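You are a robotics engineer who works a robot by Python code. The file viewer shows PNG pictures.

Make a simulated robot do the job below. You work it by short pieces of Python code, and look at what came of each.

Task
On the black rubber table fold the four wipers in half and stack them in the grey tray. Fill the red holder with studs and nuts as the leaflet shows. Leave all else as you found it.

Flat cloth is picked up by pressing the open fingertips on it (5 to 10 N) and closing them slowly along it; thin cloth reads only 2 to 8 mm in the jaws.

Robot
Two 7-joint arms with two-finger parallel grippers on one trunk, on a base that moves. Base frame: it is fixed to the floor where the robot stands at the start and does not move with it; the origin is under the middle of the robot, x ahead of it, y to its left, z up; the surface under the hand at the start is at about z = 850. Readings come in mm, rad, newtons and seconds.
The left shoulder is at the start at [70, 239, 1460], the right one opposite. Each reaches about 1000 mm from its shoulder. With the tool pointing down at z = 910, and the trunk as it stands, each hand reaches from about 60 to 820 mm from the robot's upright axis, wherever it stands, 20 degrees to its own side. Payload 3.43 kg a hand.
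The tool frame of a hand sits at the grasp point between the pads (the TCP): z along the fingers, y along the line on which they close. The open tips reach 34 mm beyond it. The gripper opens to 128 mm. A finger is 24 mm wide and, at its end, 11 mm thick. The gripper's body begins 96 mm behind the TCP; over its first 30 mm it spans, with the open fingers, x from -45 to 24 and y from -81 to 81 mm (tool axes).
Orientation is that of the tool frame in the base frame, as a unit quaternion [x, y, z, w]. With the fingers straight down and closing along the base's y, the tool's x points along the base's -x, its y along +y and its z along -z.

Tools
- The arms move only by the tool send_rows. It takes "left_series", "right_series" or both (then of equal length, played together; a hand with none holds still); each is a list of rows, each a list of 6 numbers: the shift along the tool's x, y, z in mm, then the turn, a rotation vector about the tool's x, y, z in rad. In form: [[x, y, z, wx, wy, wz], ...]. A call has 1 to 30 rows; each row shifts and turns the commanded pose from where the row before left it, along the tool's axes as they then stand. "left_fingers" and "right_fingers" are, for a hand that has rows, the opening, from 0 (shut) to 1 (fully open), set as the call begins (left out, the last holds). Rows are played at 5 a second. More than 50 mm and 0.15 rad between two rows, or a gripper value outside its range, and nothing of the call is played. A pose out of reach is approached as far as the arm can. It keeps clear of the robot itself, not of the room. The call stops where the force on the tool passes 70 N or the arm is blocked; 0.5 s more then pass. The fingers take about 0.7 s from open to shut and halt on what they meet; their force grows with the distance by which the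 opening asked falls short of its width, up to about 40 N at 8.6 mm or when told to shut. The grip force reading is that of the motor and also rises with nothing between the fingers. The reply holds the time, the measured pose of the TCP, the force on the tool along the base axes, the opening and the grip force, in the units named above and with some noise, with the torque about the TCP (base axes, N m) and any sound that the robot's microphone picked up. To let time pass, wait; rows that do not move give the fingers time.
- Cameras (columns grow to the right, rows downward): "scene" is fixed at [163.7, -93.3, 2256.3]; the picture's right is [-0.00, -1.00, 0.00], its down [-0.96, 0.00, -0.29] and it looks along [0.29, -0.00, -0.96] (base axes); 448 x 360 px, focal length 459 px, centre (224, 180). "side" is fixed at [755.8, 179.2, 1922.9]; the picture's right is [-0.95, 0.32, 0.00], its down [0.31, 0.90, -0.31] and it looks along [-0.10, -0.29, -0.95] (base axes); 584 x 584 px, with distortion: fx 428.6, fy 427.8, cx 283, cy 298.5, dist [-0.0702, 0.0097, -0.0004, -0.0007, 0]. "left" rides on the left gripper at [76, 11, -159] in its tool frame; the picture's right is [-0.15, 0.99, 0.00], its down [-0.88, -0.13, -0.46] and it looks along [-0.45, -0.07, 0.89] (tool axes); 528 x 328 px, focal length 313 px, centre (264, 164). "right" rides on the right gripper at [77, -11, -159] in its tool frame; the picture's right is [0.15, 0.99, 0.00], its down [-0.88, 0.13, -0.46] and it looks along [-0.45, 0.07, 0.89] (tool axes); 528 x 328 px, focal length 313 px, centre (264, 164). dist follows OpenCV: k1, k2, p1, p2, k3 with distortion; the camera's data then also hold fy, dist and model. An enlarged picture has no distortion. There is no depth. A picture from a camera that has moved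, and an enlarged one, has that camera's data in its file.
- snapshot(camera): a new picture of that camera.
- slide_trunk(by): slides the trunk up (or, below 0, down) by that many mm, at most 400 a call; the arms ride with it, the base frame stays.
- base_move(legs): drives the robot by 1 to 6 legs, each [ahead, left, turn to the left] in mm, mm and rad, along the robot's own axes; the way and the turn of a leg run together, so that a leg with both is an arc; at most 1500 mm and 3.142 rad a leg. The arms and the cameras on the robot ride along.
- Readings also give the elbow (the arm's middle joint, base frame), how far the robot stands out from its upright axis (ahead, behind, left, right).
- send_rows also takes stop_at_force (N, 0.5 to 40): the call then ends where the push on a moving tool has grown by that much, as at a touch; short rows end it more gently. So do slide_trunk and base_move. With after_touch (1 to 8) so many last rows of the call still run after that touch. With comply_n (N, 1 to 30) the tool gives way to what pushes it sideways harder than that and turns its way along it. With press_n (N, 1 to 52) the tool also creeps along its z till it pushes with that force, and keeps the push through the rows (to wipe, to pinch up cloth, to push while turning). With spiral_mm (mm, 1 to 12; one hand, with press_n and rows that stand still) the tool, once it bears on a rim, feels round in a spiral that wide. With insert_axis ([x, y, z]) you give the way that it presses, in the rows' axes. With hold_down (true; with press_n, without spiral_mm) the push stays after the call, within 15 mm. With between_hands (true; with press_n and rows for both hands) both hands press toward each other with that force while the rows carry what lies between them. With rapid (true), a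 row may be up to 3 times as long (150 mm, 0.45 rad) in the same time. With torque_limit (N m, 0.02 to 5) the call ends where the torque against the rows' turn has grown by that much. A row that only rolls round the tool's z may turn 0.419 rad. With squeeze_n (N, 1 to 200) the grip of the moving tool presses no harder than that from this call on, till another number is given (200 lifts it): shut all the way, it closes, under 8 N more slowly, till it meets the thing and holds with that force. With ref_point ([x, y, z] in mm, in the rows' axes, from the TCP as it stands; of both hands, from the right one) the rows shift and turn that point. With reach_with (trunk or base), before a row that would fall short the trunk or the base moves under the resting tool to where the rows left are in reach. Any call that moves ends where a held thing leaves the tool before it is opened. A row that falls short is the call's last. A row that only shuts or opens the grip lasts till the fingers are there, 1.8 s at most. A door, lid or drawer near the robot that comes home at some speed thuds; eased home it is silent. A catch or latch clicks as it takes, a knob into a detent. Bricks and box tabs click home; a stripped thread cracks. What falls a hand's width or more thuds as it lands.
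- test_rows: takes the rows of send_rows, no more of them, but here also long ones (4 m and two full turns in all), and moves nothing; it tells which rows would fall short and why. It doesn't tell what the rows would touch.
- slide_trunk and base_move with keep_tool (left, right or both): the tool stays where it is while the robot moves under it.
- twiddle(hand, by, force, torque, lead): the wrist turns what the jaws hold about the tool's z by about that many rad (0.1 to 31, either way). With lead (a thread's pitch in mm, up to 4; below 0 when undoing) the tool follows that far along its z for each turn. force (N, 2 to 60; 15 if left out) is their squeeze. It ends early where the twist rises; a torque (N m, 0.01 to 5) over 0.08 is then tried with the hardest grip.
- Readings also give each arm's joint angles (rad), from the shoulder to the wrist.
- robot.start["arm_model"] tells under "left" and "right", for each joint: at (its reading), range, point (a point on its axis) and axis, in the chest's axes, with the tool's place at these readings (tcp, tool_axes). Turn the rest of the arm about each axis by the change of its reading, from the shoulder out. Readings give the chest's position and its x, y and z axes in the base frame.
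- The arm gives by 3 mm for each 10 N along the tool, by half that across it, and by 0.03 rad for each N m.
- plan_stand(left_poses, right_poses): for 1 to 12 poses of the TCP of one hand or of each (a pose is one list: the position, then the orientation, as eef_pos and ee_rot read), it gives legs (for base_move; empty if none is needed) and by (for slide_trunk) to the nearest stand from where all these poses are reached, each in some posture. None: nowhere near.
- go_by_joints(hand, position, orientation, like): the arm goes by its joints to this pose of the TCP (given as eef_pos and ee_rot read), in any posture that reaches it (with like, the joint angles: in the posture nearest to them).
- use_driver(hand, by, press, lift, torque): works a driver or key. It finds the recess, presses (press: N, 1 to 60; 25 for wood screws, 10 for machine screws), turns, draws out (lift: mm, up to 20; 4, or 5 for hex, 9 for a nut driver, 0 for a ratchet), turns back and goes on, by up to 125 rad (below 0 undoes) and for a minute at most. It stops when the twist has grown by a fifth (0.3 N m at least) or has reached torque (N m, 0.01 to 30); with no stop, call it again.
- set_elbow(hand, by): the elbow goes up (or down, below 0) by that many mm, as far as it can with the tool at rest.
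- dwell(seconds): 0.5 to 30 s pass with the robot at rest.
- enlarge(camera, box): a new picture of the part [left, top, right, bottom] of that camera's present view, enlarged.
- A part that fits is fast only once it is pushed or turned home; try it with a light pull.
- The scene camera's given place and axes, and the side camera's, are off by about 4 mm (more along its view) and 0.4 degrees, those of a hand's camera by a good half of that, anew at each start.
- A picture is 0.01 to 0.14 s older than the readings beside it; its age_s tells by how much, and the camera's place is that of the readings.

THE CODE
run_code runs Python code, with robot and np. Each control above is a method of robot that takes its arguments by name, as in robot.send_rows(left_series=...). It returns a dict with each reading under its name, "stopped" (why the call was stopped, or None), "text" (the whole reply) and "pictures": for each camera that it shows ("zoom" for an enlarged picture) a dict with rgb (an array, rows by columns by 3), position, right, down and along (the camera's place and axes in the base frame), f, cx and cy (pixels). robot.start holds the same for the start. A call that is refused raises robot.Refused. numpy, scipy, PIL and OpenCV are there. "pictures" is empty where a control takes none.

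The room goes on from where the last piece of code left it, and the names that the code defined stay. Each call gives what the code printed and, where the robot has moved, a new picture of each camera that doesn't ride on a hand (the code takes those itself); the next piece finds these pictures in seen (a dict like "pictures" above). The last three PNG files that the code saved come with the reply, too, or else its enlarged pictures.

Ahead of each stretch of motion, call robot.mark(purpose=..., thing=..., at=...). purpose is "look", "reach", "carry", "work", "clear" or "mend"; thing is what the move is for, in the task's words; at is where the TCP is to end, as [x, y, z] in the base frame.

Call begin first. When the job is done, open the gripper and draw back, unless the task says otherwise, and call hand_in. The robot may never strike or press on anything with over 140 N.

Request:
begin()

```text
The code runs in /workdir/runs/start0.
time_s: 0.0
left_eef_pos: [607.0, 283.1, 999.3]
left_ee_rot: [0.0, 1.0, 0.001, 0.0]
left_force: [0.0, 0.0, 0.0]
left_ft_torque: [0.0, 0.0, 0.0]
left_gripper_width: 128.0
left_finger_force: 0.1
left_joint angles: [0.562, -0.258, 0.457, 1.62, -0.492, -2.004, -0.504]
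left_elbow: [317.0, 144.0, 1122.0]
right_eef_pos: [619.0, -315.6, 978.6]
right_ee_rot: [0.0, 1.0, 0.0, -0.001]
right_force: [0.0, 0.0, 0.0]
right_ft_torque: [0.0, 0.0, 0.0]
right_gripper_width: 128.0
right_finger_force: 0.0
right_joint angles: [0.562, 0.473, -0.447, 1.529, 0.646, -1.855, 0.391]
right_elbow: [302.0, -422.0, 1148.0]
trunk travel left (down, up): [-940.0, 0.0]
robot x, y, heading: [2.1, 2.9, -0.003]
stands out: [670.0, 300.0, 360.0, 510.0]
chest position: [5.8, -1.2, 1459.5]
chest axes: [[1.0, 0.0, -0.0039], [0.0, 1.0, 0.0008], [0.0039, -0.0008, 1.0]]
at 0 s; pictures: scene, side
```

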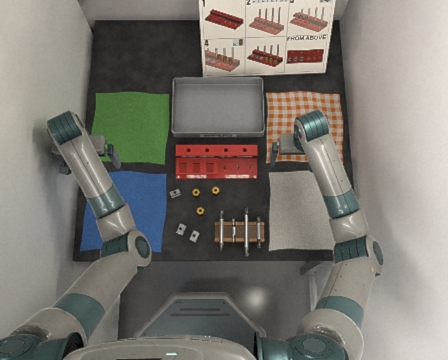

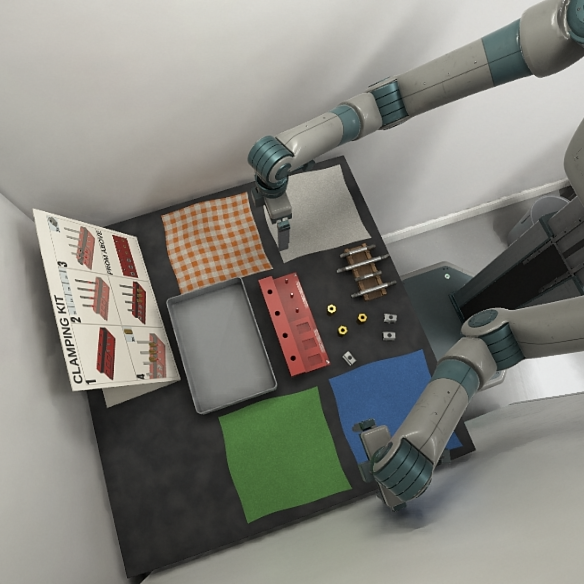

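```python
from PIL import Image
import cv2
def save(p,name,scale=1):
    im=Image.fromarray(p['rgb'] if isinstance(p,dict) else p)
    if scale!=1: im=im.resize((int(im.width*scale),int(im.height*scale)),Image.LANCZOS)
    im.save(name)
r=robot.enlarge(camera='scene',box=[190,0,345,85]); print(r['text']); 
print({k:(v if k!='rgb' else v.shape) for k,v in r['pictures']['zoom'].items()})
save(r['pictures']['zoom'],'a.png')
r=robot.enlarge(camera='side',box=[20,200,200,400]); save(r['pictures']['zoom'],'b.png')
r=robot.enlarge(camera='scene',box=[160,135,280,260]); save(r['pictures']['zoom'],'c.png')
print(robot.start.keys())
```

```text
2.89 times; it has an f, cx and cy of its own
{'position': array([ 163.7,  -93.3, 2256.3]), 'right': array([-0.0022, -1.    ,  0.    ]), 'down': array([-0.9562,  0.0021, -0.2926]), 'along': array([ 2.926e-01, -6.000e-04, -9.562e-01]), 'f': 1326.7, 'cx': 98.3, 'cy': 520.3, 'age_s': 0.116, 'rgb': (360, 448, 3)}
dict_keys(['stopped', 'text', 'time_s', 'left_eef_pos', 'left_ee_rot', 'left_force', 'left_ft_torque', 'left_gripper_width', 'left_finger_force', 'left_joint angles', 'left_elbow', 'right_eef_pos', 'right_ee_rot', 'right_force', 'right_ft_torque', 'right_gripper_width', 'right_finger_force', 'right_joint angles', 'right_elbow', 'trunk travel left (down, up)', 'robot x, y, heading', 'stands out', 'chest position', 'chest axes', 'pictures', 'arm_model'])
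at 0 s; pictures: a.png, b.png, c.png
```

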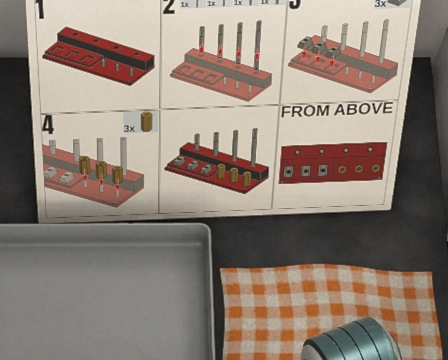

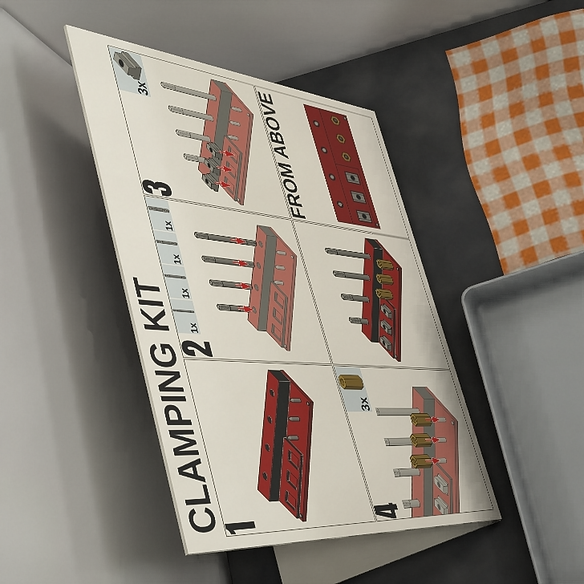

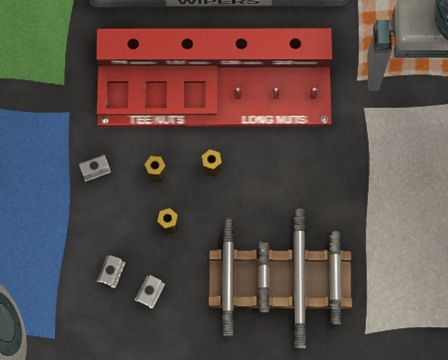

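```python
def zoom(cam,box,name=None,scale=1,rot=0):
    r=robot.enlarge(camera=cam,box=box); p=r['pictures']['zoom']
    if name:
        a=np.rot90(p['rgb'],rot).copy()
        save(a,name,scale)
    return p
zoom('side',[50,215,150,315],'a.png',1.6,-1)
zoom('side',[60,270,160,370],'b.png',1.6,-1)
zoom('side',[85,290,185,390],'c.png',1.6,-1)
import json
print(json.dumps(robot.start['arm_model'],default=lambda o:o.tolist()))
```

```text
{"left": {"at": [0.56165, -0.25901, 0.45797, 1.62036, -0.49236, -2.00364, -0.50527], "range": [[-1.15192, 2.96706], [-0.40143, 2.56563], [-2.56563, 2.56563], [0.03491, 2.51327], [-2.86234, 2.86234], [-2.00713, 2.00713], [-3.00197, 3.00197]], "point": [[64.2, 164.5, 0.5], [64.2, 240.7, 0.4], [130.8, 207.7, -104.4], [312.9, 144.6, -336.5], [416.3, 184.3, -316.8], [597.5, 285.0, -219.6], [597.8, 284.9, -274.6]], "axis": [[0.0, -1.0, 0.0008], [0.8442, 0.0005, 0.536], [-0.5181, 0.2569, 0.8159], [0.2501, -0.8667, 0.4317], [-0.7913, -0.4399, -0.4247], [0.4841, -0.875, 0.0041], [-0.0071, 0.0008, 1.0]], "slides": [false, false, false, false, false, false, false], "tcp": [599.1, 284.8, -455.6], "tool_axes": [[-1.0, -0.0002, -0.0071], [-0.0002, 1.0, -0.0008], [0.0071, -0.0008, -1.0]]}, "right": {"at": [0.56235, 0.47368, -0.44715, 1.52908, 0.64595, -1.85441, 0.39095], "range": [[-1.15192, 2.96706], [-0.40143, 2.56563], [-2.56563, 2.56563], [0.03491, 2.51327], [-2.86234, 2.86234], [-2.00713, 2.00713], [-3.00197, 3.00197]], "point": [[64.2, -162.0, 0.8], [64.2, -238.2, 0.8], [125.6, -296.9, -95.6], [297.1, -421.4, -310.4], [406.9, -397.4, -304.5], [609.7, -313.7, -239.2], [610.0, -313.8, -294.2]], "axis": [[0.0, -1.0, 0.0008], [-0.8439, -0.0005, -0.5366], [0.4775, -0.4569, -0.7505], [0.1441, -0.8019, 0.5798], [0.8859, 0.3656, 0.2855], [0.3805, -0.9248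, 0.0036], [0.0069, -0.0011, -1.0]], "slides": [false, false, false, false, false, false, false], "tcp": [611.3, -314.0, -475.2], "tool_axes": [[-1.0, 0.0006, -0.0069], [0.0006, 1.0, -0.0011], [0.0069, -0.0011, -1.0]]}}
at 0 s; pictures: a.png, b.png, c.png
```

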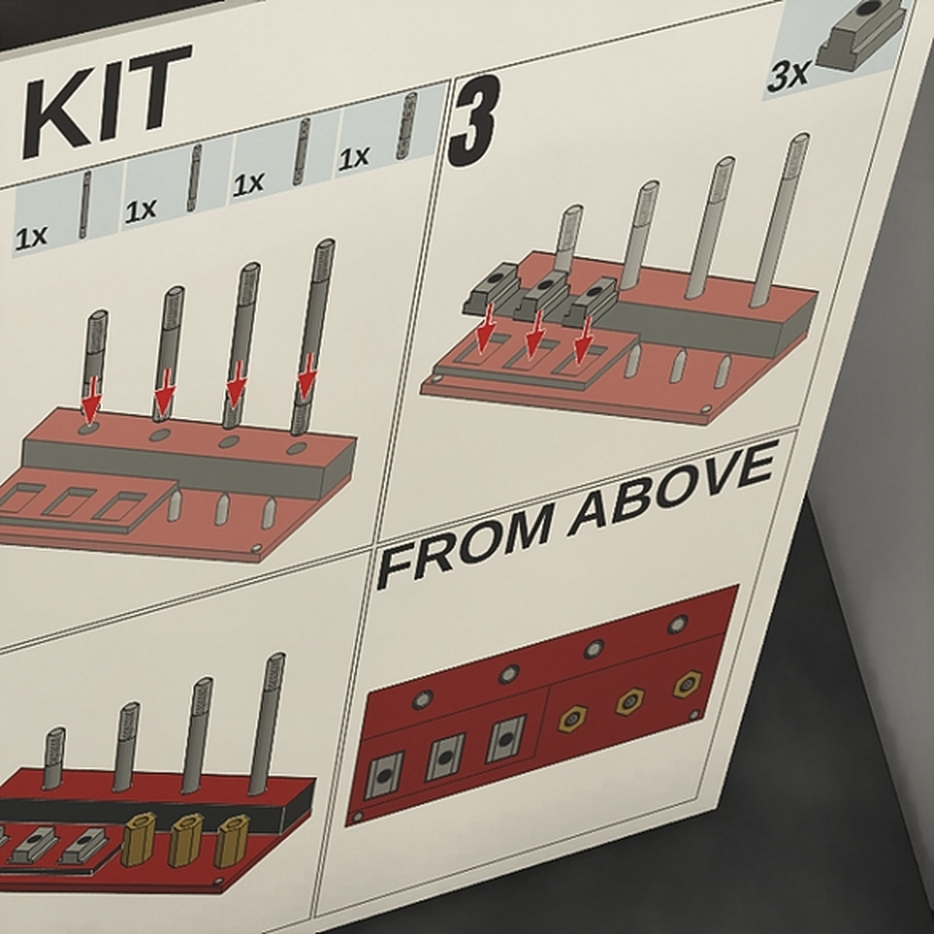

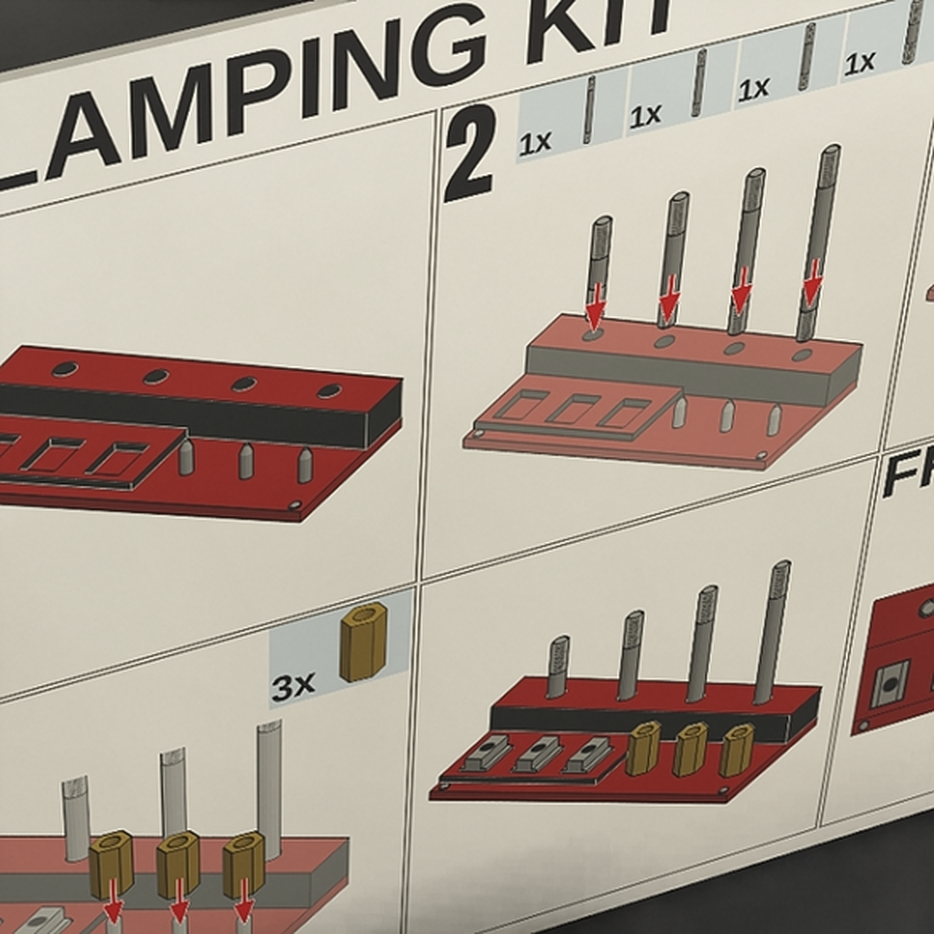

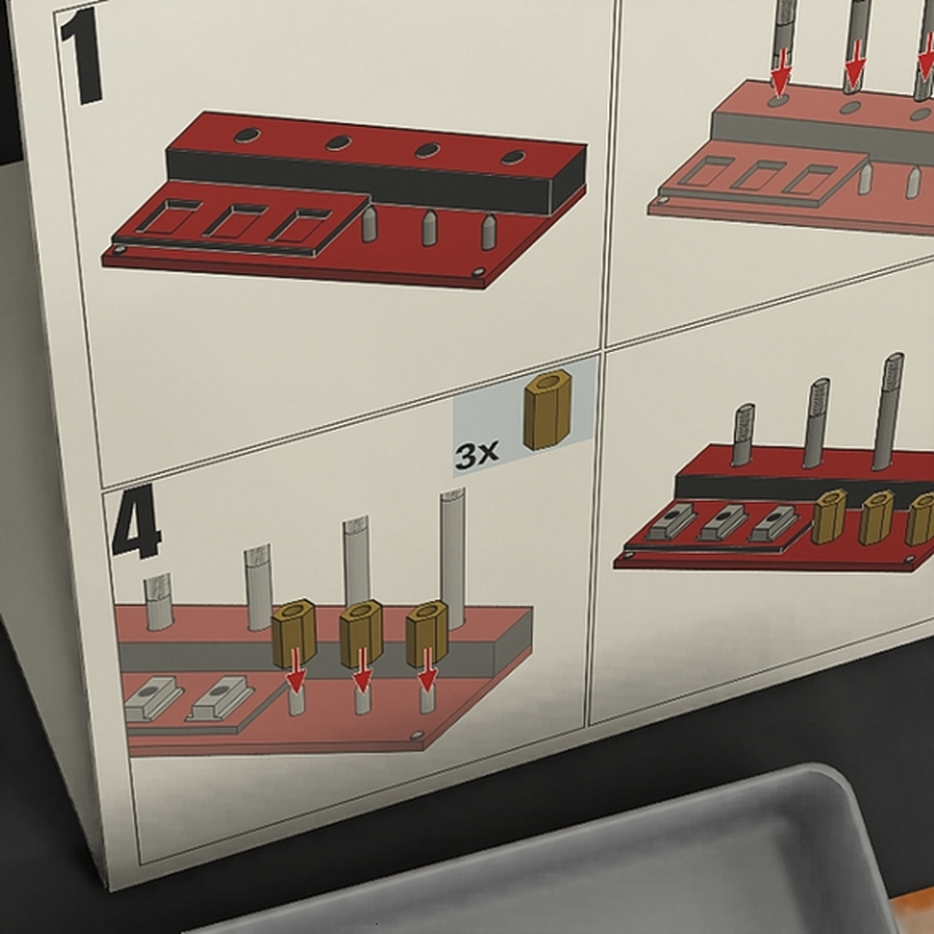

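```python
Z={}
Z['s_holder']=zoom('scene',[172,125,262,197],'a.png',2)
Z['d_holder']=zoom('side',[245,270,355,380],'b.png',1.6)
Z['d_parts']=zoom('side',[310,235,420,370],'c.png',1.6)
```

```text
at 0 s; pictures: a.png, b.png, c.png
```

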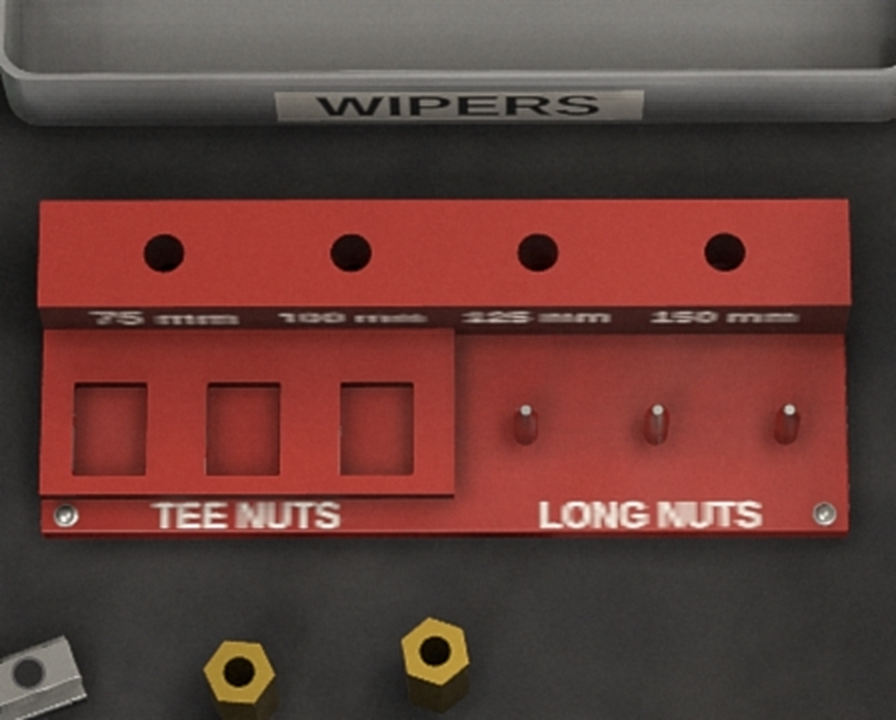

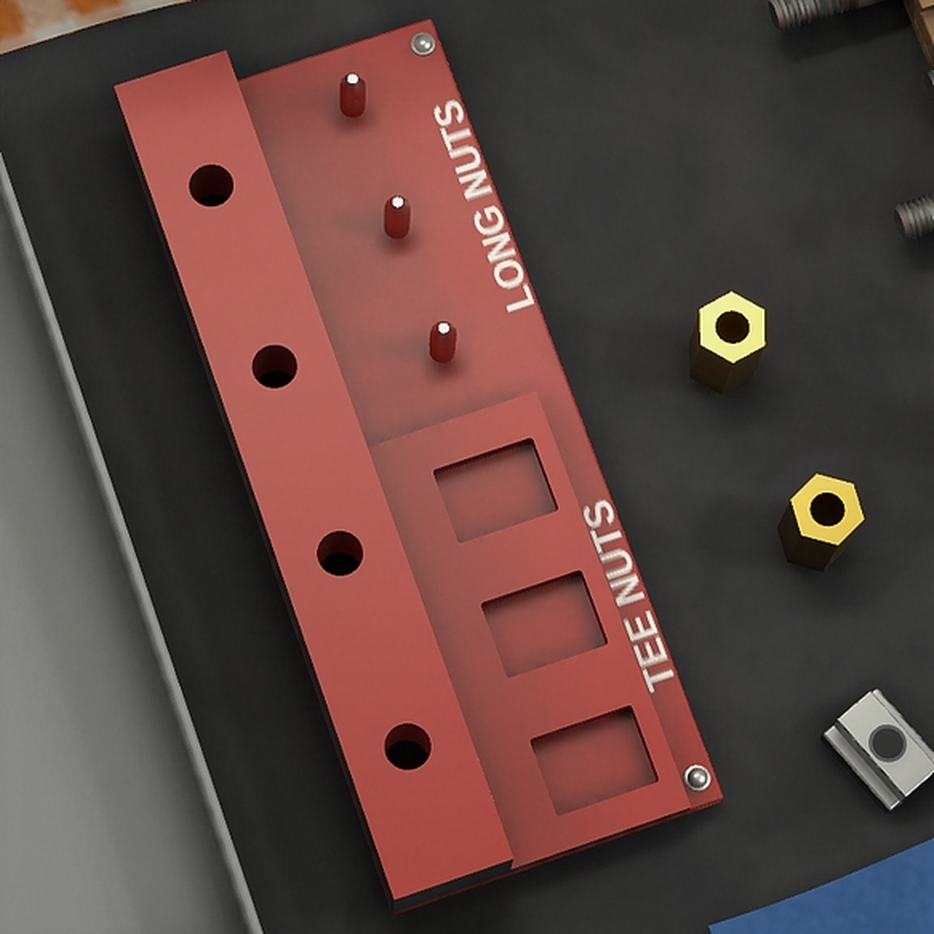

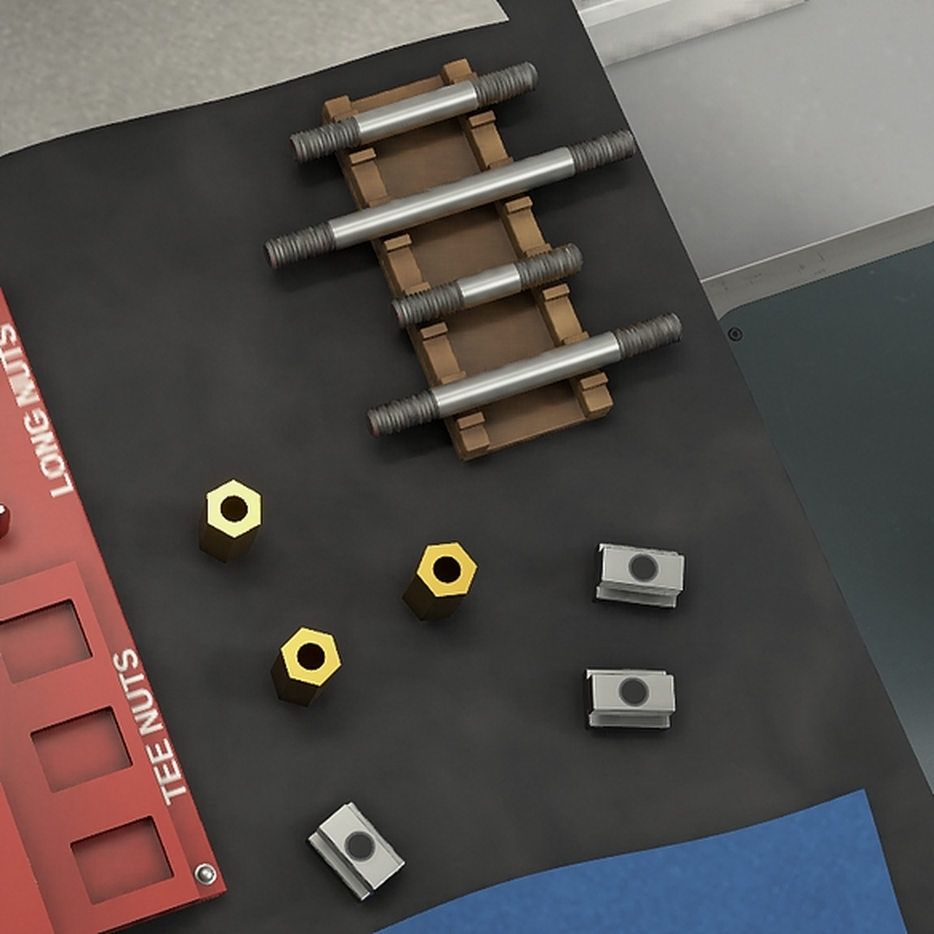

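```python
L0=robot.snapshot(camera='left')['pictures']['left']; R0=robot.snapshot(camera='right')['pictures']['right']
save(L0,'a.png',2); save(R0,'b.png',2)
Z['s_parts']=zoom('scene',[164,178,272,262],'c.png',2)
print({k:v for k,v in L0.items() if k!='rgb'})
print({k:v for k,v in robot.start['pictures']['side'].items() if k!='rgb'})
print({k:v for k,v in robot.start['pictures']['scene'].items() if k!='rgb'})
```

```text
{'position': array([ 530.9,  293.8, 1159.3]), 'right': array([1.451e-01, 9.895e-01, 7.000e-04]), 'down': array([ 0.8815, -0.1297,  0.4541]), 'along': array([ 0.4494, -0.0652, -0.8909]), 'f': 313.2, 'cx': 264.0, 'cy': 164.0, 'age_s': 0.132}
{'position': array([ 755.8,  179.2, 1922.9]), 'right': array([-0.946 ,  0.3242,  0.    ]), 'down': array([ 0.3087,  0.9006, -0.306 ]), 'along': array([-0.0992, -0.2894, -0.952 ]), 'f': 428.6, 'cx': 283.0, 'cy': 298.5, 'fy': 427.8, 'dist': array([-0.0702,  0.0097, -0.0004, -0.0007,  0.    ]), 'model': 'radial', 'age_s': 0.14}
{'position': array([ 163.7,  -93.3, 2256.3]), 'right': array([-0.0022, -1.    ,  0.    ]), 'down': array([-0.9562,  0.0021, -0.2926]), 'along': array([ 2.926e-01, -6.000e-04, -9.562e-01]), 'f': 459.0, 'cx': 224.0, 'cy': 180.0, 'age_s': 0.116}
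at 0 s; pictures: a.png, b.png, c.png
```

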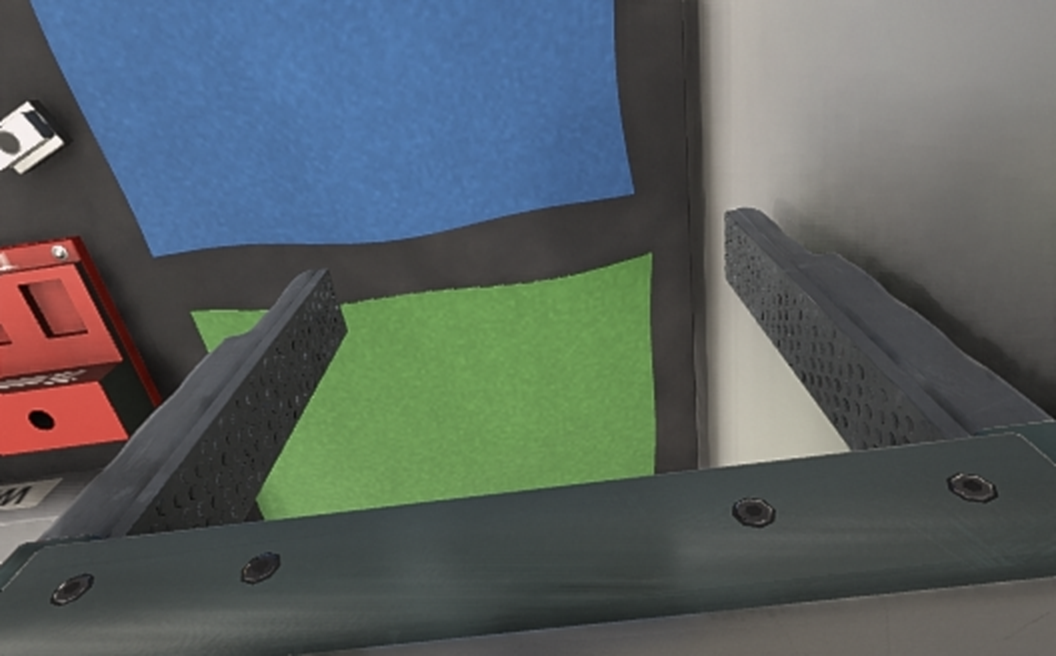

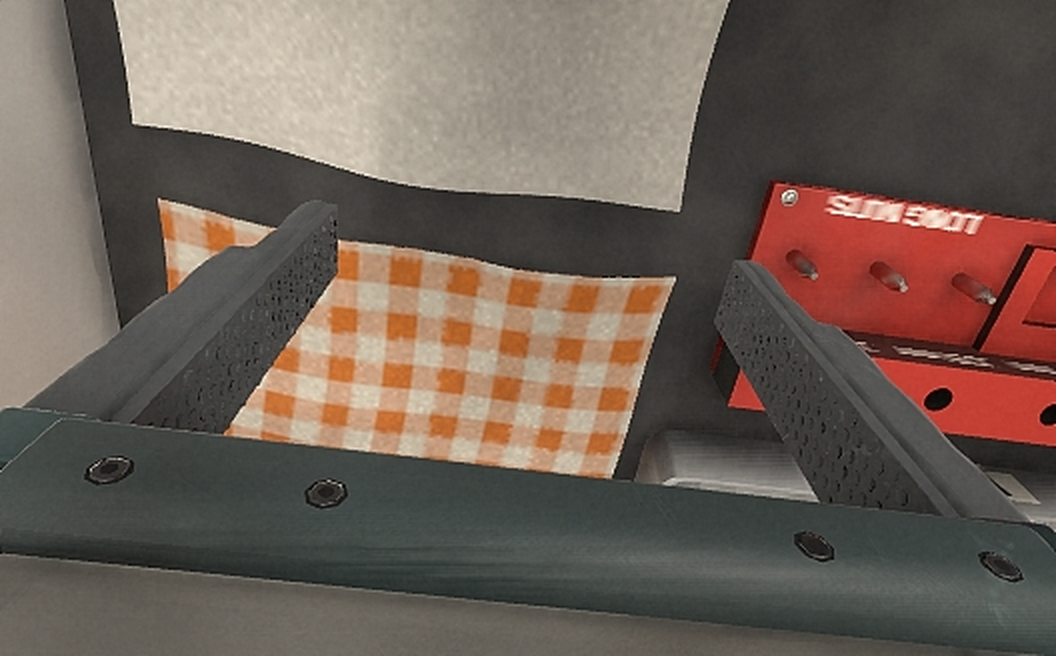

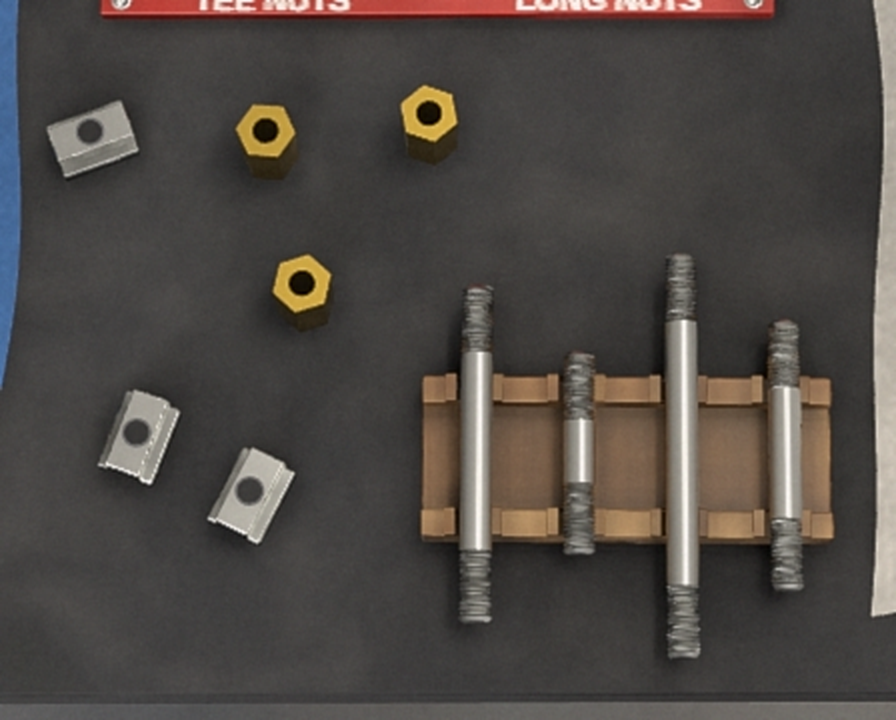

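```python
from scipy.spatial.transform import Rotation as Rot, Slerp
np.set_printoptions(precision=1,suppress=True,linewidth=160)
def ray(p,u,v):
    f=p['f']; fy=p.get('fy',f)
    x=(u-p['cx'])/f; y=(v-p['cy'])/fy
    if 'dist' in p:
        q=cv2.undistortPoints(np.array([[[u,v]]],float),np.array([[f,0,p['cx']],[0,fy,p['cy']],[0,0,1.]]),np.array(p['dist'],float))[0,0]; x,y=q
    d=np.array(p['along'])+x*np.array(p['right'])+y*np.array(p['down'])
    return np.array(p['position'],float),d/np.linalg.norm(d)
def onz(p,u,v,z,s=1):
    o,d=ray(p,u/s,v/s); return o+d*(z-o[2])/d[2]
def tri(*obs):
    A=np.zeros((3,3));b=np.zeros(3);rs=[]
    for p,u,v,s in obs:
        o,d=ray(p,u/s,v/s); M=np.eye(3)-np.outer(d,d); A+=M;b+=M@o;rs.append((o,M))
    X=np.linalg.solve(A,b)
    return X,[round(float(np.linalg.norm(M@(X-o))),1) for o,M in rs]
def proj(p,X):
    X=np.atleast_2d(np.array(X,float))-np.array(p['position'])
    z=X@np.array(p['along']); x=X@np.array(p['right'])/z; y=X@np.array(p['down'])/z
    if 'dist' in p:
        k1,k2,p1,p2,k3=p['dist']; r2=x*x+y*y; c=1+k1*r2+k2*r2*r2+k3*r2**3
        x,y=x*c+2*p1*x*y+p2*(r2+2*x*x), y*c+p1*(r2+2*y*y)+2*p2*x*y
    return np.stack([p['cx']+p['f']*x,p['cy']+p.get('fy',p['f'])*y],1)
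sh,dh,sp,dp=Z['s_holder'],Z['d_holder'],Z['s_parts'],Z['d_parts']
for n,a,b in [('h75',(164,253),(408,746)),('h100',(351,253),(340,553)),('h125',(538,252),(275,366)),('h150',(725,252),(211,185)),
  ('peg1',(526,410),(443,328)),('peg2',(657,410),(398,202)),('peg3',(790,410),(353,78)),
  ('screwL',(66,516),(697,777)),('screwR',(824,514),(423,44)),
  ('pk1 far L',(73,383),(556,815)),('pk1 far R',(147,383),(530,739)),('pk1 near R',(147,475),(632,706)),('pk1 nearL',(73,475),(658,780)),
  ('pk3 far L',(340,383),(458,543)),('pk3 far R',(414,383),(433,470)),('pk3 near R',(414,475),(533,438)),('pk3 nearL',(340,475),(558,510)),
  ('bar far L',(40,201),(392,899)),('bar far R',(849,199),(114,87)),('bar near R',(851,305),(226,51)),('bar near L',(38,306),(513,861)),
  ('ln1',(239,671),(827,509)),('ln2',(435,651),(732,326))]:
    print(n,*tri((sh,*a,2),(dh,*b,1.6)))
for n,a,b in [('ln1',(265,130),(311,656)),('ln2',(429,112),(234,508)),('ln3',(302,283),(447,569)),
  ('t1',(90,131),(358,846)),('t2',(136,431),(633,691)),('t3',(250,491),(643,567)),
  ('s125 far',(478,287),(371,423)),('s125 near',(475,622),(679,326)),
  ('s75 far',(579,353),(396,315)),('s75 near',(579,553),(580,256)),
  ('s150 far',(680,255),(267,254)),('s150 near',(684,657),(632,143)),
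  ('s100 far',(783,322),(293,148)),('s100 near',(788,589),(535,75))]:
    print(n,*tri((sp,*a,2),(dp,*b,1.6)))
Z['s_all']=zoom('scene',[65,60,365,275],'a.png',2.4)
Z['d_all']=zoom('side',[140,140,490,540],'b.png',1.8)
```

```text
h75 [675.6  18.3 902.5] [1.0, 1.0]
h100 [675.6 -40.9 902.2] [0.9, 0.9]
h125 [675.5 -99.9 902.8] [1.0, 1.0]
h150 [ 675.5 -159.2  902.5] [0.9, 0.9]
peg1 [624.4 -96.1 898.2] [0.9, 0.9]
peg2 [ 624.1 -137.2  898.9] [0.9, 0.9]
peg3 [ 624.  -178.9  898.9] [1.0, 1.0]
screwL [597.1  49.7 875.5] [1.0, 1.0]
screwR [ 596.9 -190.4  876.2] [1.0, 1.0]
pk1 far L [640.   47.8 880.6] [0.6, 0.6]
pk1 far R [639.8  24.5 880.8] [0.9, 0.9]
pk1 near R [608.7  24.4 880.8] [1.6, 1.6]
pk1 nearL [608.9  47.4 880.8] [1.1, 1.1]
pk3 far L [639.9 -37.1 880.1] [0.8, 0.8]
pk3 far R [639.6 -60.5 880.4] [1.0, 1.0]
pk3 near R [608.5 -60.3 881. ] [1.4, 1.4]
pk3 nearL [608.8 -37.1 880.6] [1.1, 1.1]
bar far L [693.9  57.7 901.6] [0.6, 0.6]
bar far R [ 693.4 -198.6  901.9] [1.2, 1.2]
bar near R [ 657.8 -198.5  901.8] [1.0, 1.0]
bar near L [658.4  58.  900.8] [1.2, 1.2]
ln1 [538.3  -7.5 903.2] [1.1, 1.1]
ln2 [544.5 -67.8 903.3] [1.0, 1.0]
ln1 [538.1  -7.4 903.7] [1.0, 1.0]
ln2 [544.6 -67.7 904.2] [1.2, 1.2]
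ln3 [480.2 -21.6 903.8] [1.2, 1.2]
t1 [543.3  59.2 884.1] [1.0, 1.0]
t2 [429.2  39.1 886.5] [1.2, 1.2]
t3 [407.1  -2.7 885.7] [1.3, 1.3]
s125 far [481.8 -85.5 889.6] [1.3, 1.3]
s125 near [358.7 -84.  889.8] [1.7, 1.7]
s75 far [ 457.  -122.4  889.1] [1.4, 1.4]
s75 near [ 383.2 -121.5  891.1] [1.6, 1.6]
s150 far [ 493.9 -160.4  889.6] [0.9, 0.9]
s150 near [ 345.9 -158.5  889.7] [1.9, 1.9]
s100 far [ 468.7 -197.8  889.1] [0.8, 0.8]
s100 near [ 370.1 -196.4  890.3] [1.6, 1.6]
at 0 s; pictures: a.png, b.png
```

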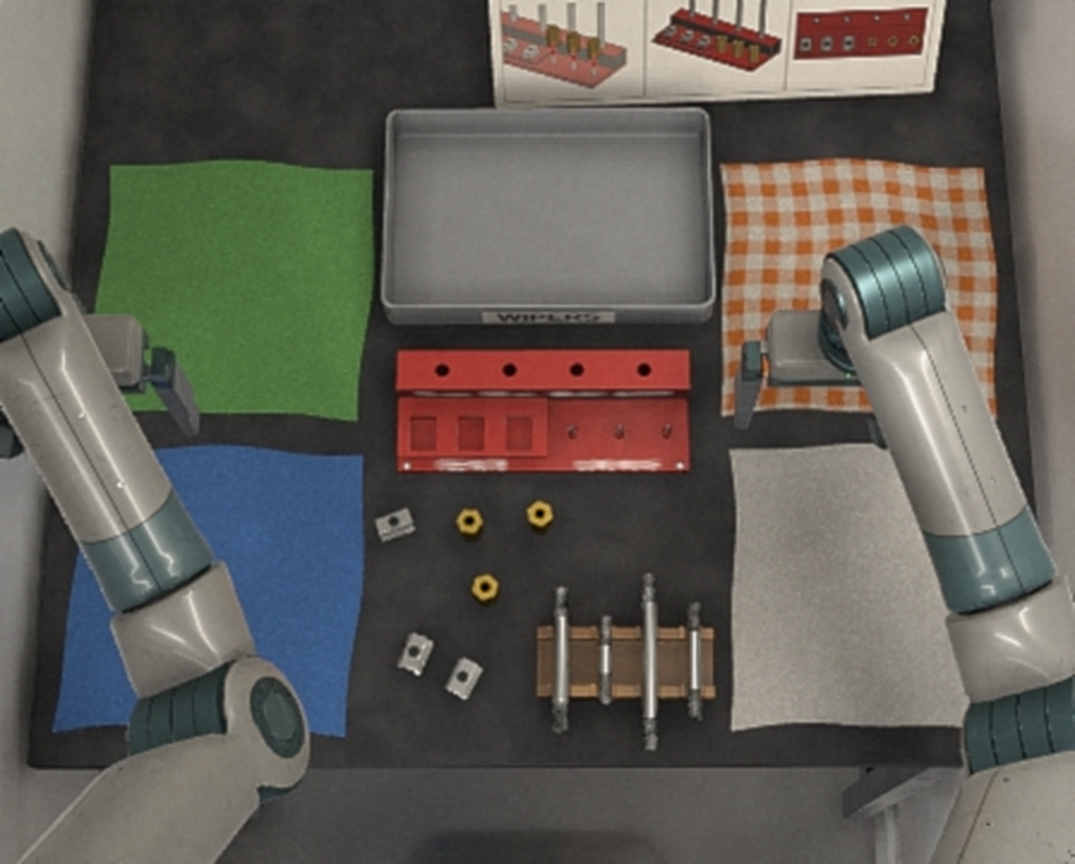

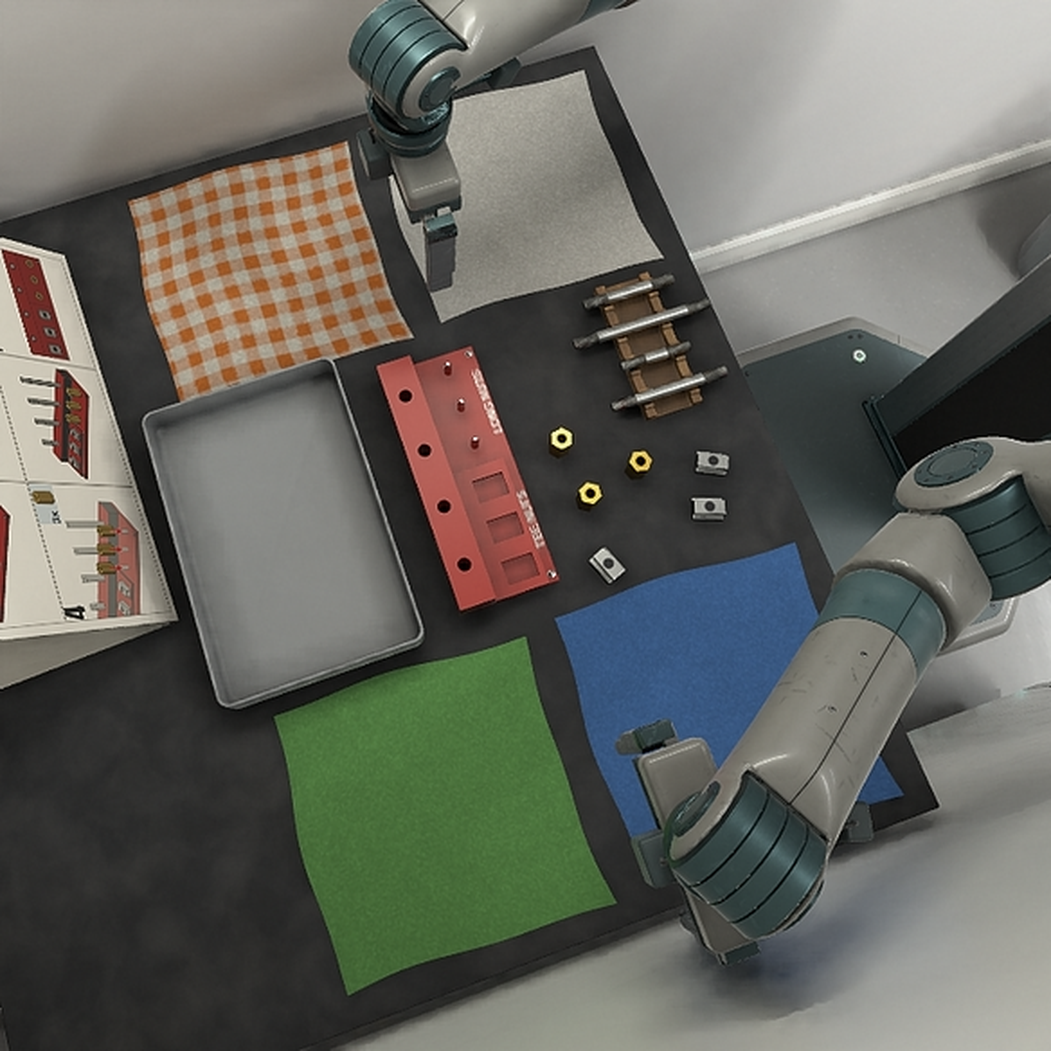

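```python
sa,da=Z['s_all'],Z['d_all']
for n,a,b in [('green far in',(373,170),(274,716)),('green near in',(357,421),(526,637)),('green far out',(111,165),(347,994)),
 ('blue far in',(363,456),(555,619)),('blue near in',(345,737),(795,543)),('blue near out',(53,731),(903,797)),
 ('or far out',(984,168),(129,201)),('or near in',(722,416),(413,338)),('or near out',(996,415),(346,142)),
 ('gr far in',(730,449),(441,322)),('gr near in',(732,730),(663,259)),
 ('tray far L',(390,113),(222,706)),('tray far R',(707,112),(145,417)),('tray near R',(712,303),(331,361)),('tray near L',(385,303),(423,642)),
 ('leaflet L',(497,107),(177,621))]:
    print(n,*tri((sa,*a,2.4),(da,*b,1.8)))
print('with hand cams')
print(tri((sa,363,456,2.4),(da,555,619,1.8),(L0,155,256,2)), tri((sa,363,456,2.4),(L0,155,256,2)), tri((da,555,619,1.8),(L0,155,256,2)))
print(tri((sa,357,421,2.4),(da,526,637,1.8),(L0,191,312,2)))
print(tri((da,616,904,1.8),(L0,651,253,2)))
print(tri((sa,730,449,2.4),(da,441,322,1.8),(R0,681,212,2)))
print(tri((sa,722,416,2.4),(da,413,338,1.8),(R0,675,277,2)))
print(tri((da,346,142,1.8),(R0,159,199,2)))
print('h75',tri((sh,164,253,2),(dh,408,746,1.6),(L0,41,420,2)))
print('h150',tri((sh,725,252,2),(dh,211,185,1.6),(R0,938,399,2)))
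print('screwL',tri((sh,66,516,2),(dh,697,777,1.6),(L0,59,252,2)))
print('screwR',tri((sh,824,514,2),(dh,423,44,1.6),(R0,789,197,2)))
```

```text
green far in [889.1  90.1 867.6] [0.9, 0.9]
green near in [640.6  97.3 866.9] [1.9, 1.9]
green far out [893.8 335.  870. ] [0.6, 0.6]
blue far in [608.1  90.6 866.5] [1.6, 1.6]
blue near in [359.1  97.5 868.2] [2.1, 2.1]
blue near out [364.7 344.  869.3] [2.5, 2.5]
or far out [ 887.5 -480.6  869.8] [2.0, 2.0]
or near in [ 645.1 -229.4  865.9] [1.2, 1.2]
or near out [ 642.4 -471.9  873. ] [1.9, 1.9]
gr far in [ 612.3 -235.   871.3] [1.3, 1.3]
gr near in [ 364.  -228.6  868.5] [2.1, 2.1]
tray far L [925.5  70.5 909.3] [0.4, 0.4]
tray far R [ 925.  -219.6  908.9] [1.8, 1.8]
tray near R [ 735.6 -218.2  907.1] [2.9, 2.9]
tray near L [737.   72.4 905.9] [3.4, 3.4]
leaflet L [952.6 -24.8 870.9] [1.7, 1.7]
with hand cams
(array([610. ,  91.5, 863.1]), [1.8, 3.1, 3.4]) (array([612.9,  90.2, 858.4]), [1.4, 1.4]) (array([609.8,  93.7, 866.9]), [2.8, 2.8])
(array([642.3,  98.2, 864.3]), [2.2, 2.8, 3.0])
(array([645.6, 341.6, 868.7]), [3.2, 3.2])
(array([ 614.2, -240.7,  856.5]), [4.7, 4.7, 4.6])
(array([ 647.3, -234.5,  852.8]), [4.0, 4.4, 4.3])
(array([ 640.7, -476.4,  865.3]), [1.4, 1.4])
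h75 (array([677.7,  19. , 896. ]), [1.3, 3.1, 2.9])
h150 (array([ 666.8, -151.2,  926.9]), [7.6, 10.2, 12.2])
screwL (array([599.2,  50.5, 870.1]), [1.1, 3.3, 3.6])
screwR (array([ 599. , -195.5,  860. ]), [4.6, 5.0, 4.3])
at 0 s; pictures: none, as the robot has not moved
```

```python
S0=robot.start['pictures']['scene']; D0=robot.start['pictures']['side']
Z['s_base']=zoom('scene',[60,220,400,360],'a.png',2.4)
Z['d_base']=zoom('side',[330,100,584,480],'b.png',1.8)
save(D0,'c.png',1.8)
zt=862
print('table edges scene',onz(sa,28,767,zt,2.4),onz(sa,105,0,zt,2.4),onz(sa,995,0,zt,2.4),onz(sa,1035,500,zt,2.4))
print('table corners side',onz(da,938,808,zt,1.8),onz(da,595,46,zt,1.8),onz(da,0,220,zt,1.8),onz(da,340,1048,zt,1.8))
print('L0 edge',onz(L0,700,250,zt,2),onz(L0,697,10,zt,2),onz(L0,686,250,zt,2), 'R0',onz(R0,65,5,zt,2),onz(R0,120,325,zt,2))
print('skirting',onz(da,700,272,0,1.8),onz(da,1040,163,0,1.8))
```

```text
table edges scene [336.2 362.  862. ] [1076.5  356.9  862. ] [1074.5 -508.9  862. ] [ 568.1 -504.8  862. ]
table corners side [334.9 366.6 862. ] [ 331.1 -504.4  862. ] [1025.7 -506.5  862. ] [912.9 374.6 862. ]
L0 edge [650.  363.7 862. ] [541.8 364.8 862. ] [649.  356.7 862. ] R0 [ 568.3 -507.2  862. ] [ 710.1 -506.3  862. ]
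skirting [ -17.6 -512.     0. ] [-758.5 -511.9    0. ]
at 0 s; pictures: a.png, b.png, c.png
```

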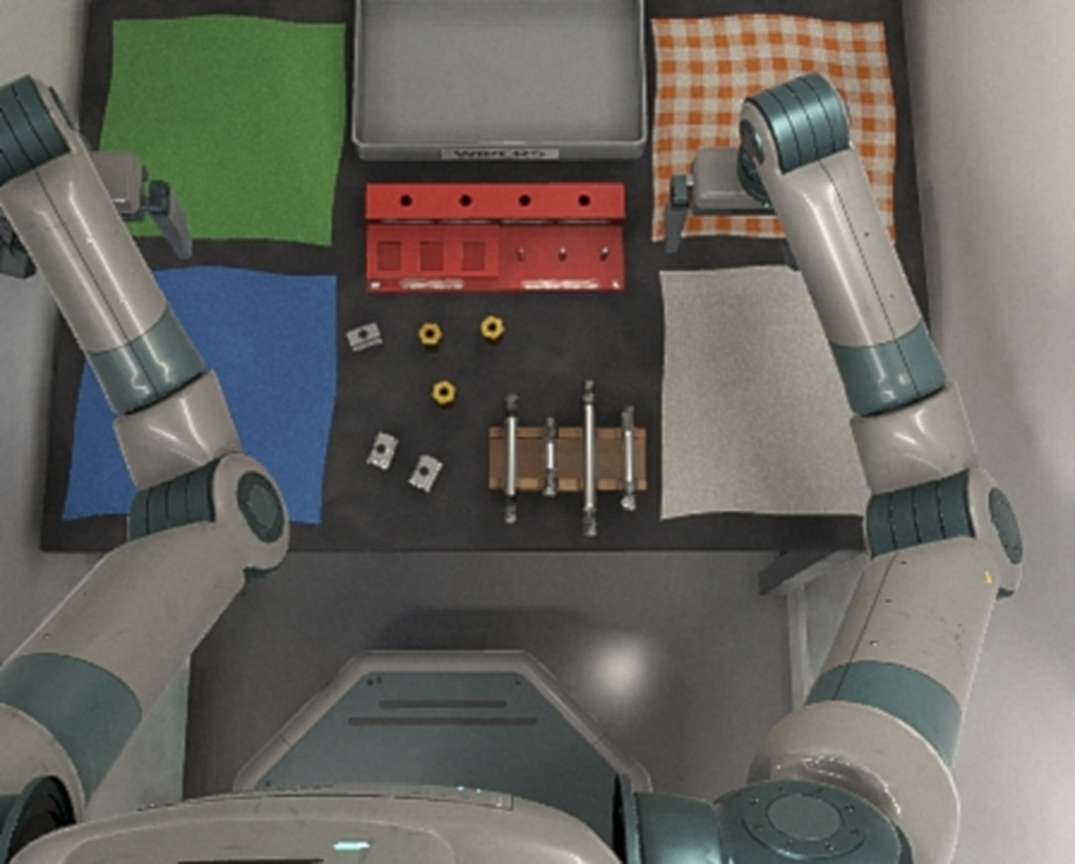

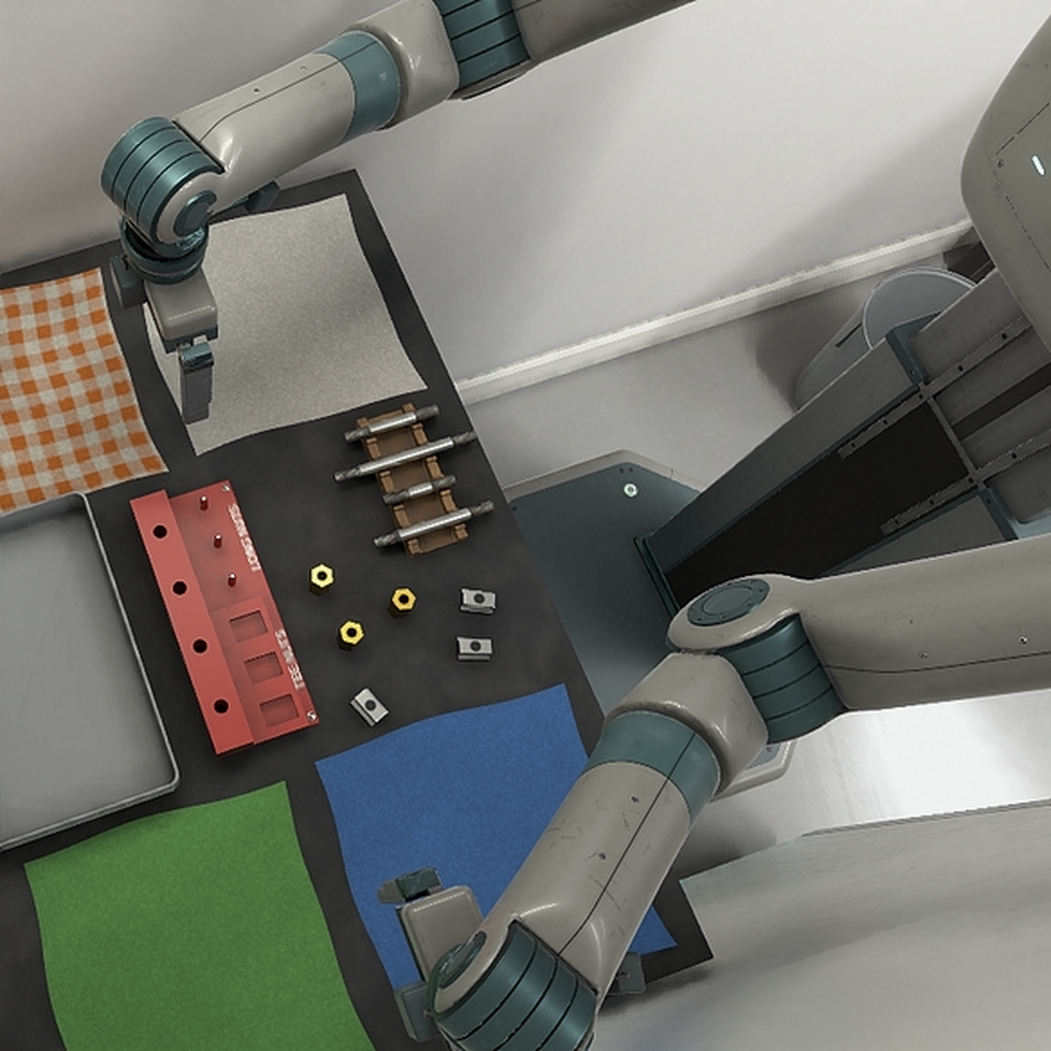

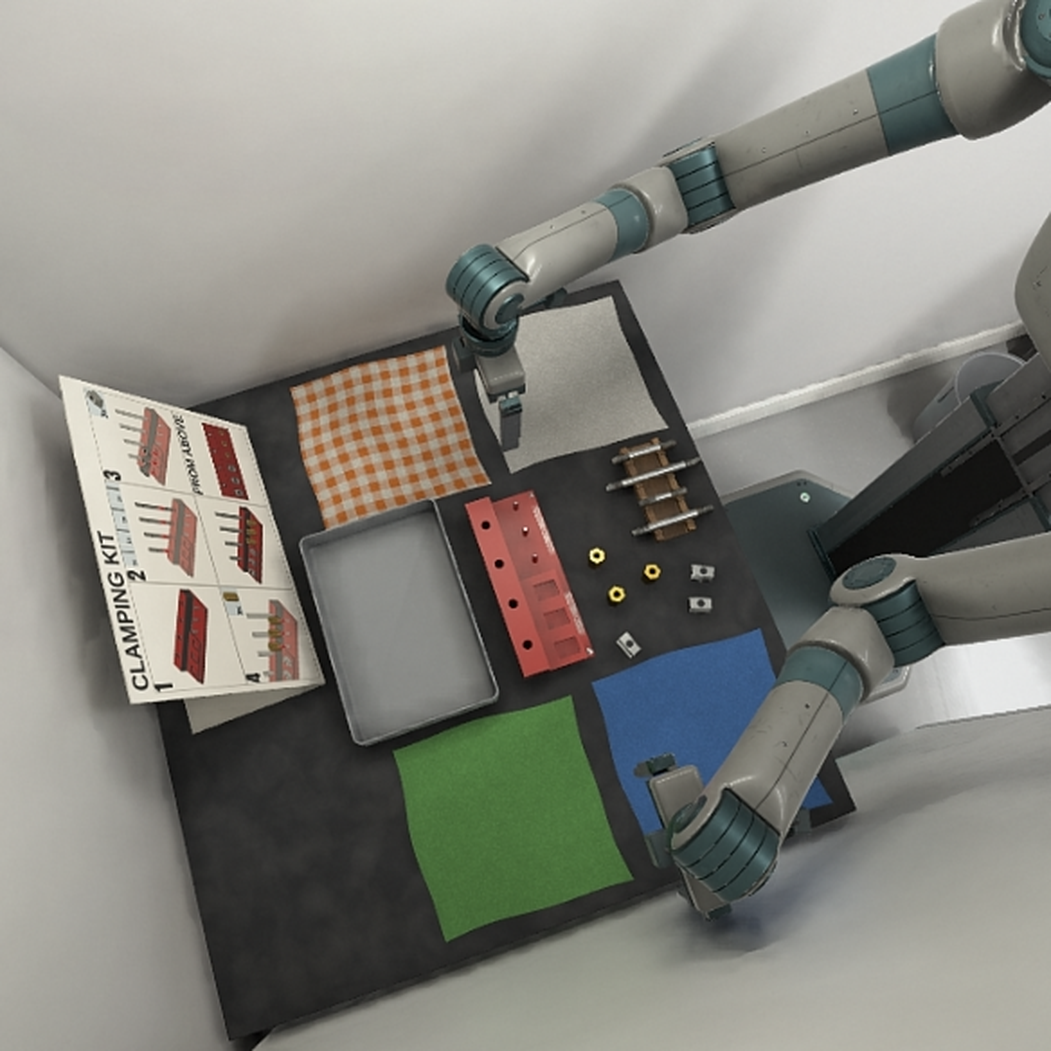

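```python
sb,db=Z['s_base'],Z['d_base']
print('left wall foot scene',onz(sb,190,660,0,2.4),onz(sb,183,790,0,2.4))
print('left wall foot side',onz(db,680,880,0,1.8),onz(db,805,835,0,1.8),onz(db,1050,798,0,1.8))
print('right skirt scene',onz(sb,788,610,0,2.4),onz(sb,793,710,0,2.4),onz(sb,808,700,80,2.4))
print('right skirt side',onz(db,470,402,0,1.8),onz(db,965,240,0,1.8),onz(db,460,383,80,1.8))
for zz in (200,250,300): print('base',zz,onz(sb,360,652,zz,2.4),onz(sb,528,652,zz,2.4),onz(sb,235,780,zz,2.4),onz(sb,650,780,zz,2.4), onz(db,622,450,zz,1.8))
print('thing under table',[onz(sb,760,590,zz,2.4) for zz in (0,30,400,800)])
print('back wall', onz(D0,228,1040,862,1.8), onz(D0,160,705,862,1.8))
zoom('scene',[280,245,350,305],'a.png',2)
zoom('scene',[80,0,224,115],'b.png',2)
zoom('side',[300,420,584,584],'c.png',1.8)
```

```text
left wall foot scene [278.7 402.6   0. ] [ 92.8 401.    0. ]
left wall foot side [-13.1 391.9   0. ] [-241.5  394.4    0. ] [-658.9  473.8    0. ]
right skirt scene [ 350.7 -504.2    0. ] [ 204.1 -503.4    0. ] [ 216.5 -511.3   80. ]
right skirt side [ -27.  -511.9   -0. ] [-1087.   -518.3     0. ] [   7.8 -523.7   80. ]
base 200 [278.7 125.1 200. ] [ 278.1 -106.4  200. ] [111.7 288.1 200. ] [ 110.5 -269.7  200. ] [-149.1 -278.2  200. ]
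base 250 [275.9 119.8 250. ] [ 275.4 -106.   250. ] [113.  278.8 250. ] [ 111.8 -265.4  250. ] [-122.9 -264.9  250. ]
base 300 [273.1 114.5 300. ] [ 272.6 -105.7  300. ] [114.2 269.6 300. ] [ 113.1 -261.1  300. ] [ -96.6 -251.7  300. ]
thing under table [array([ 380.8, -463.1,    0. ]), array([ 377.9, -458.1,   30. ]), array([ 342.3, -397.5,  400. ]), array([ 303.8, -332. ,  800. ])]
back wall [1184.9  361.8  862. ] [1177.1  -69.5  862. ]
at 0 s; pictures: a.png, b.png, c.png
```

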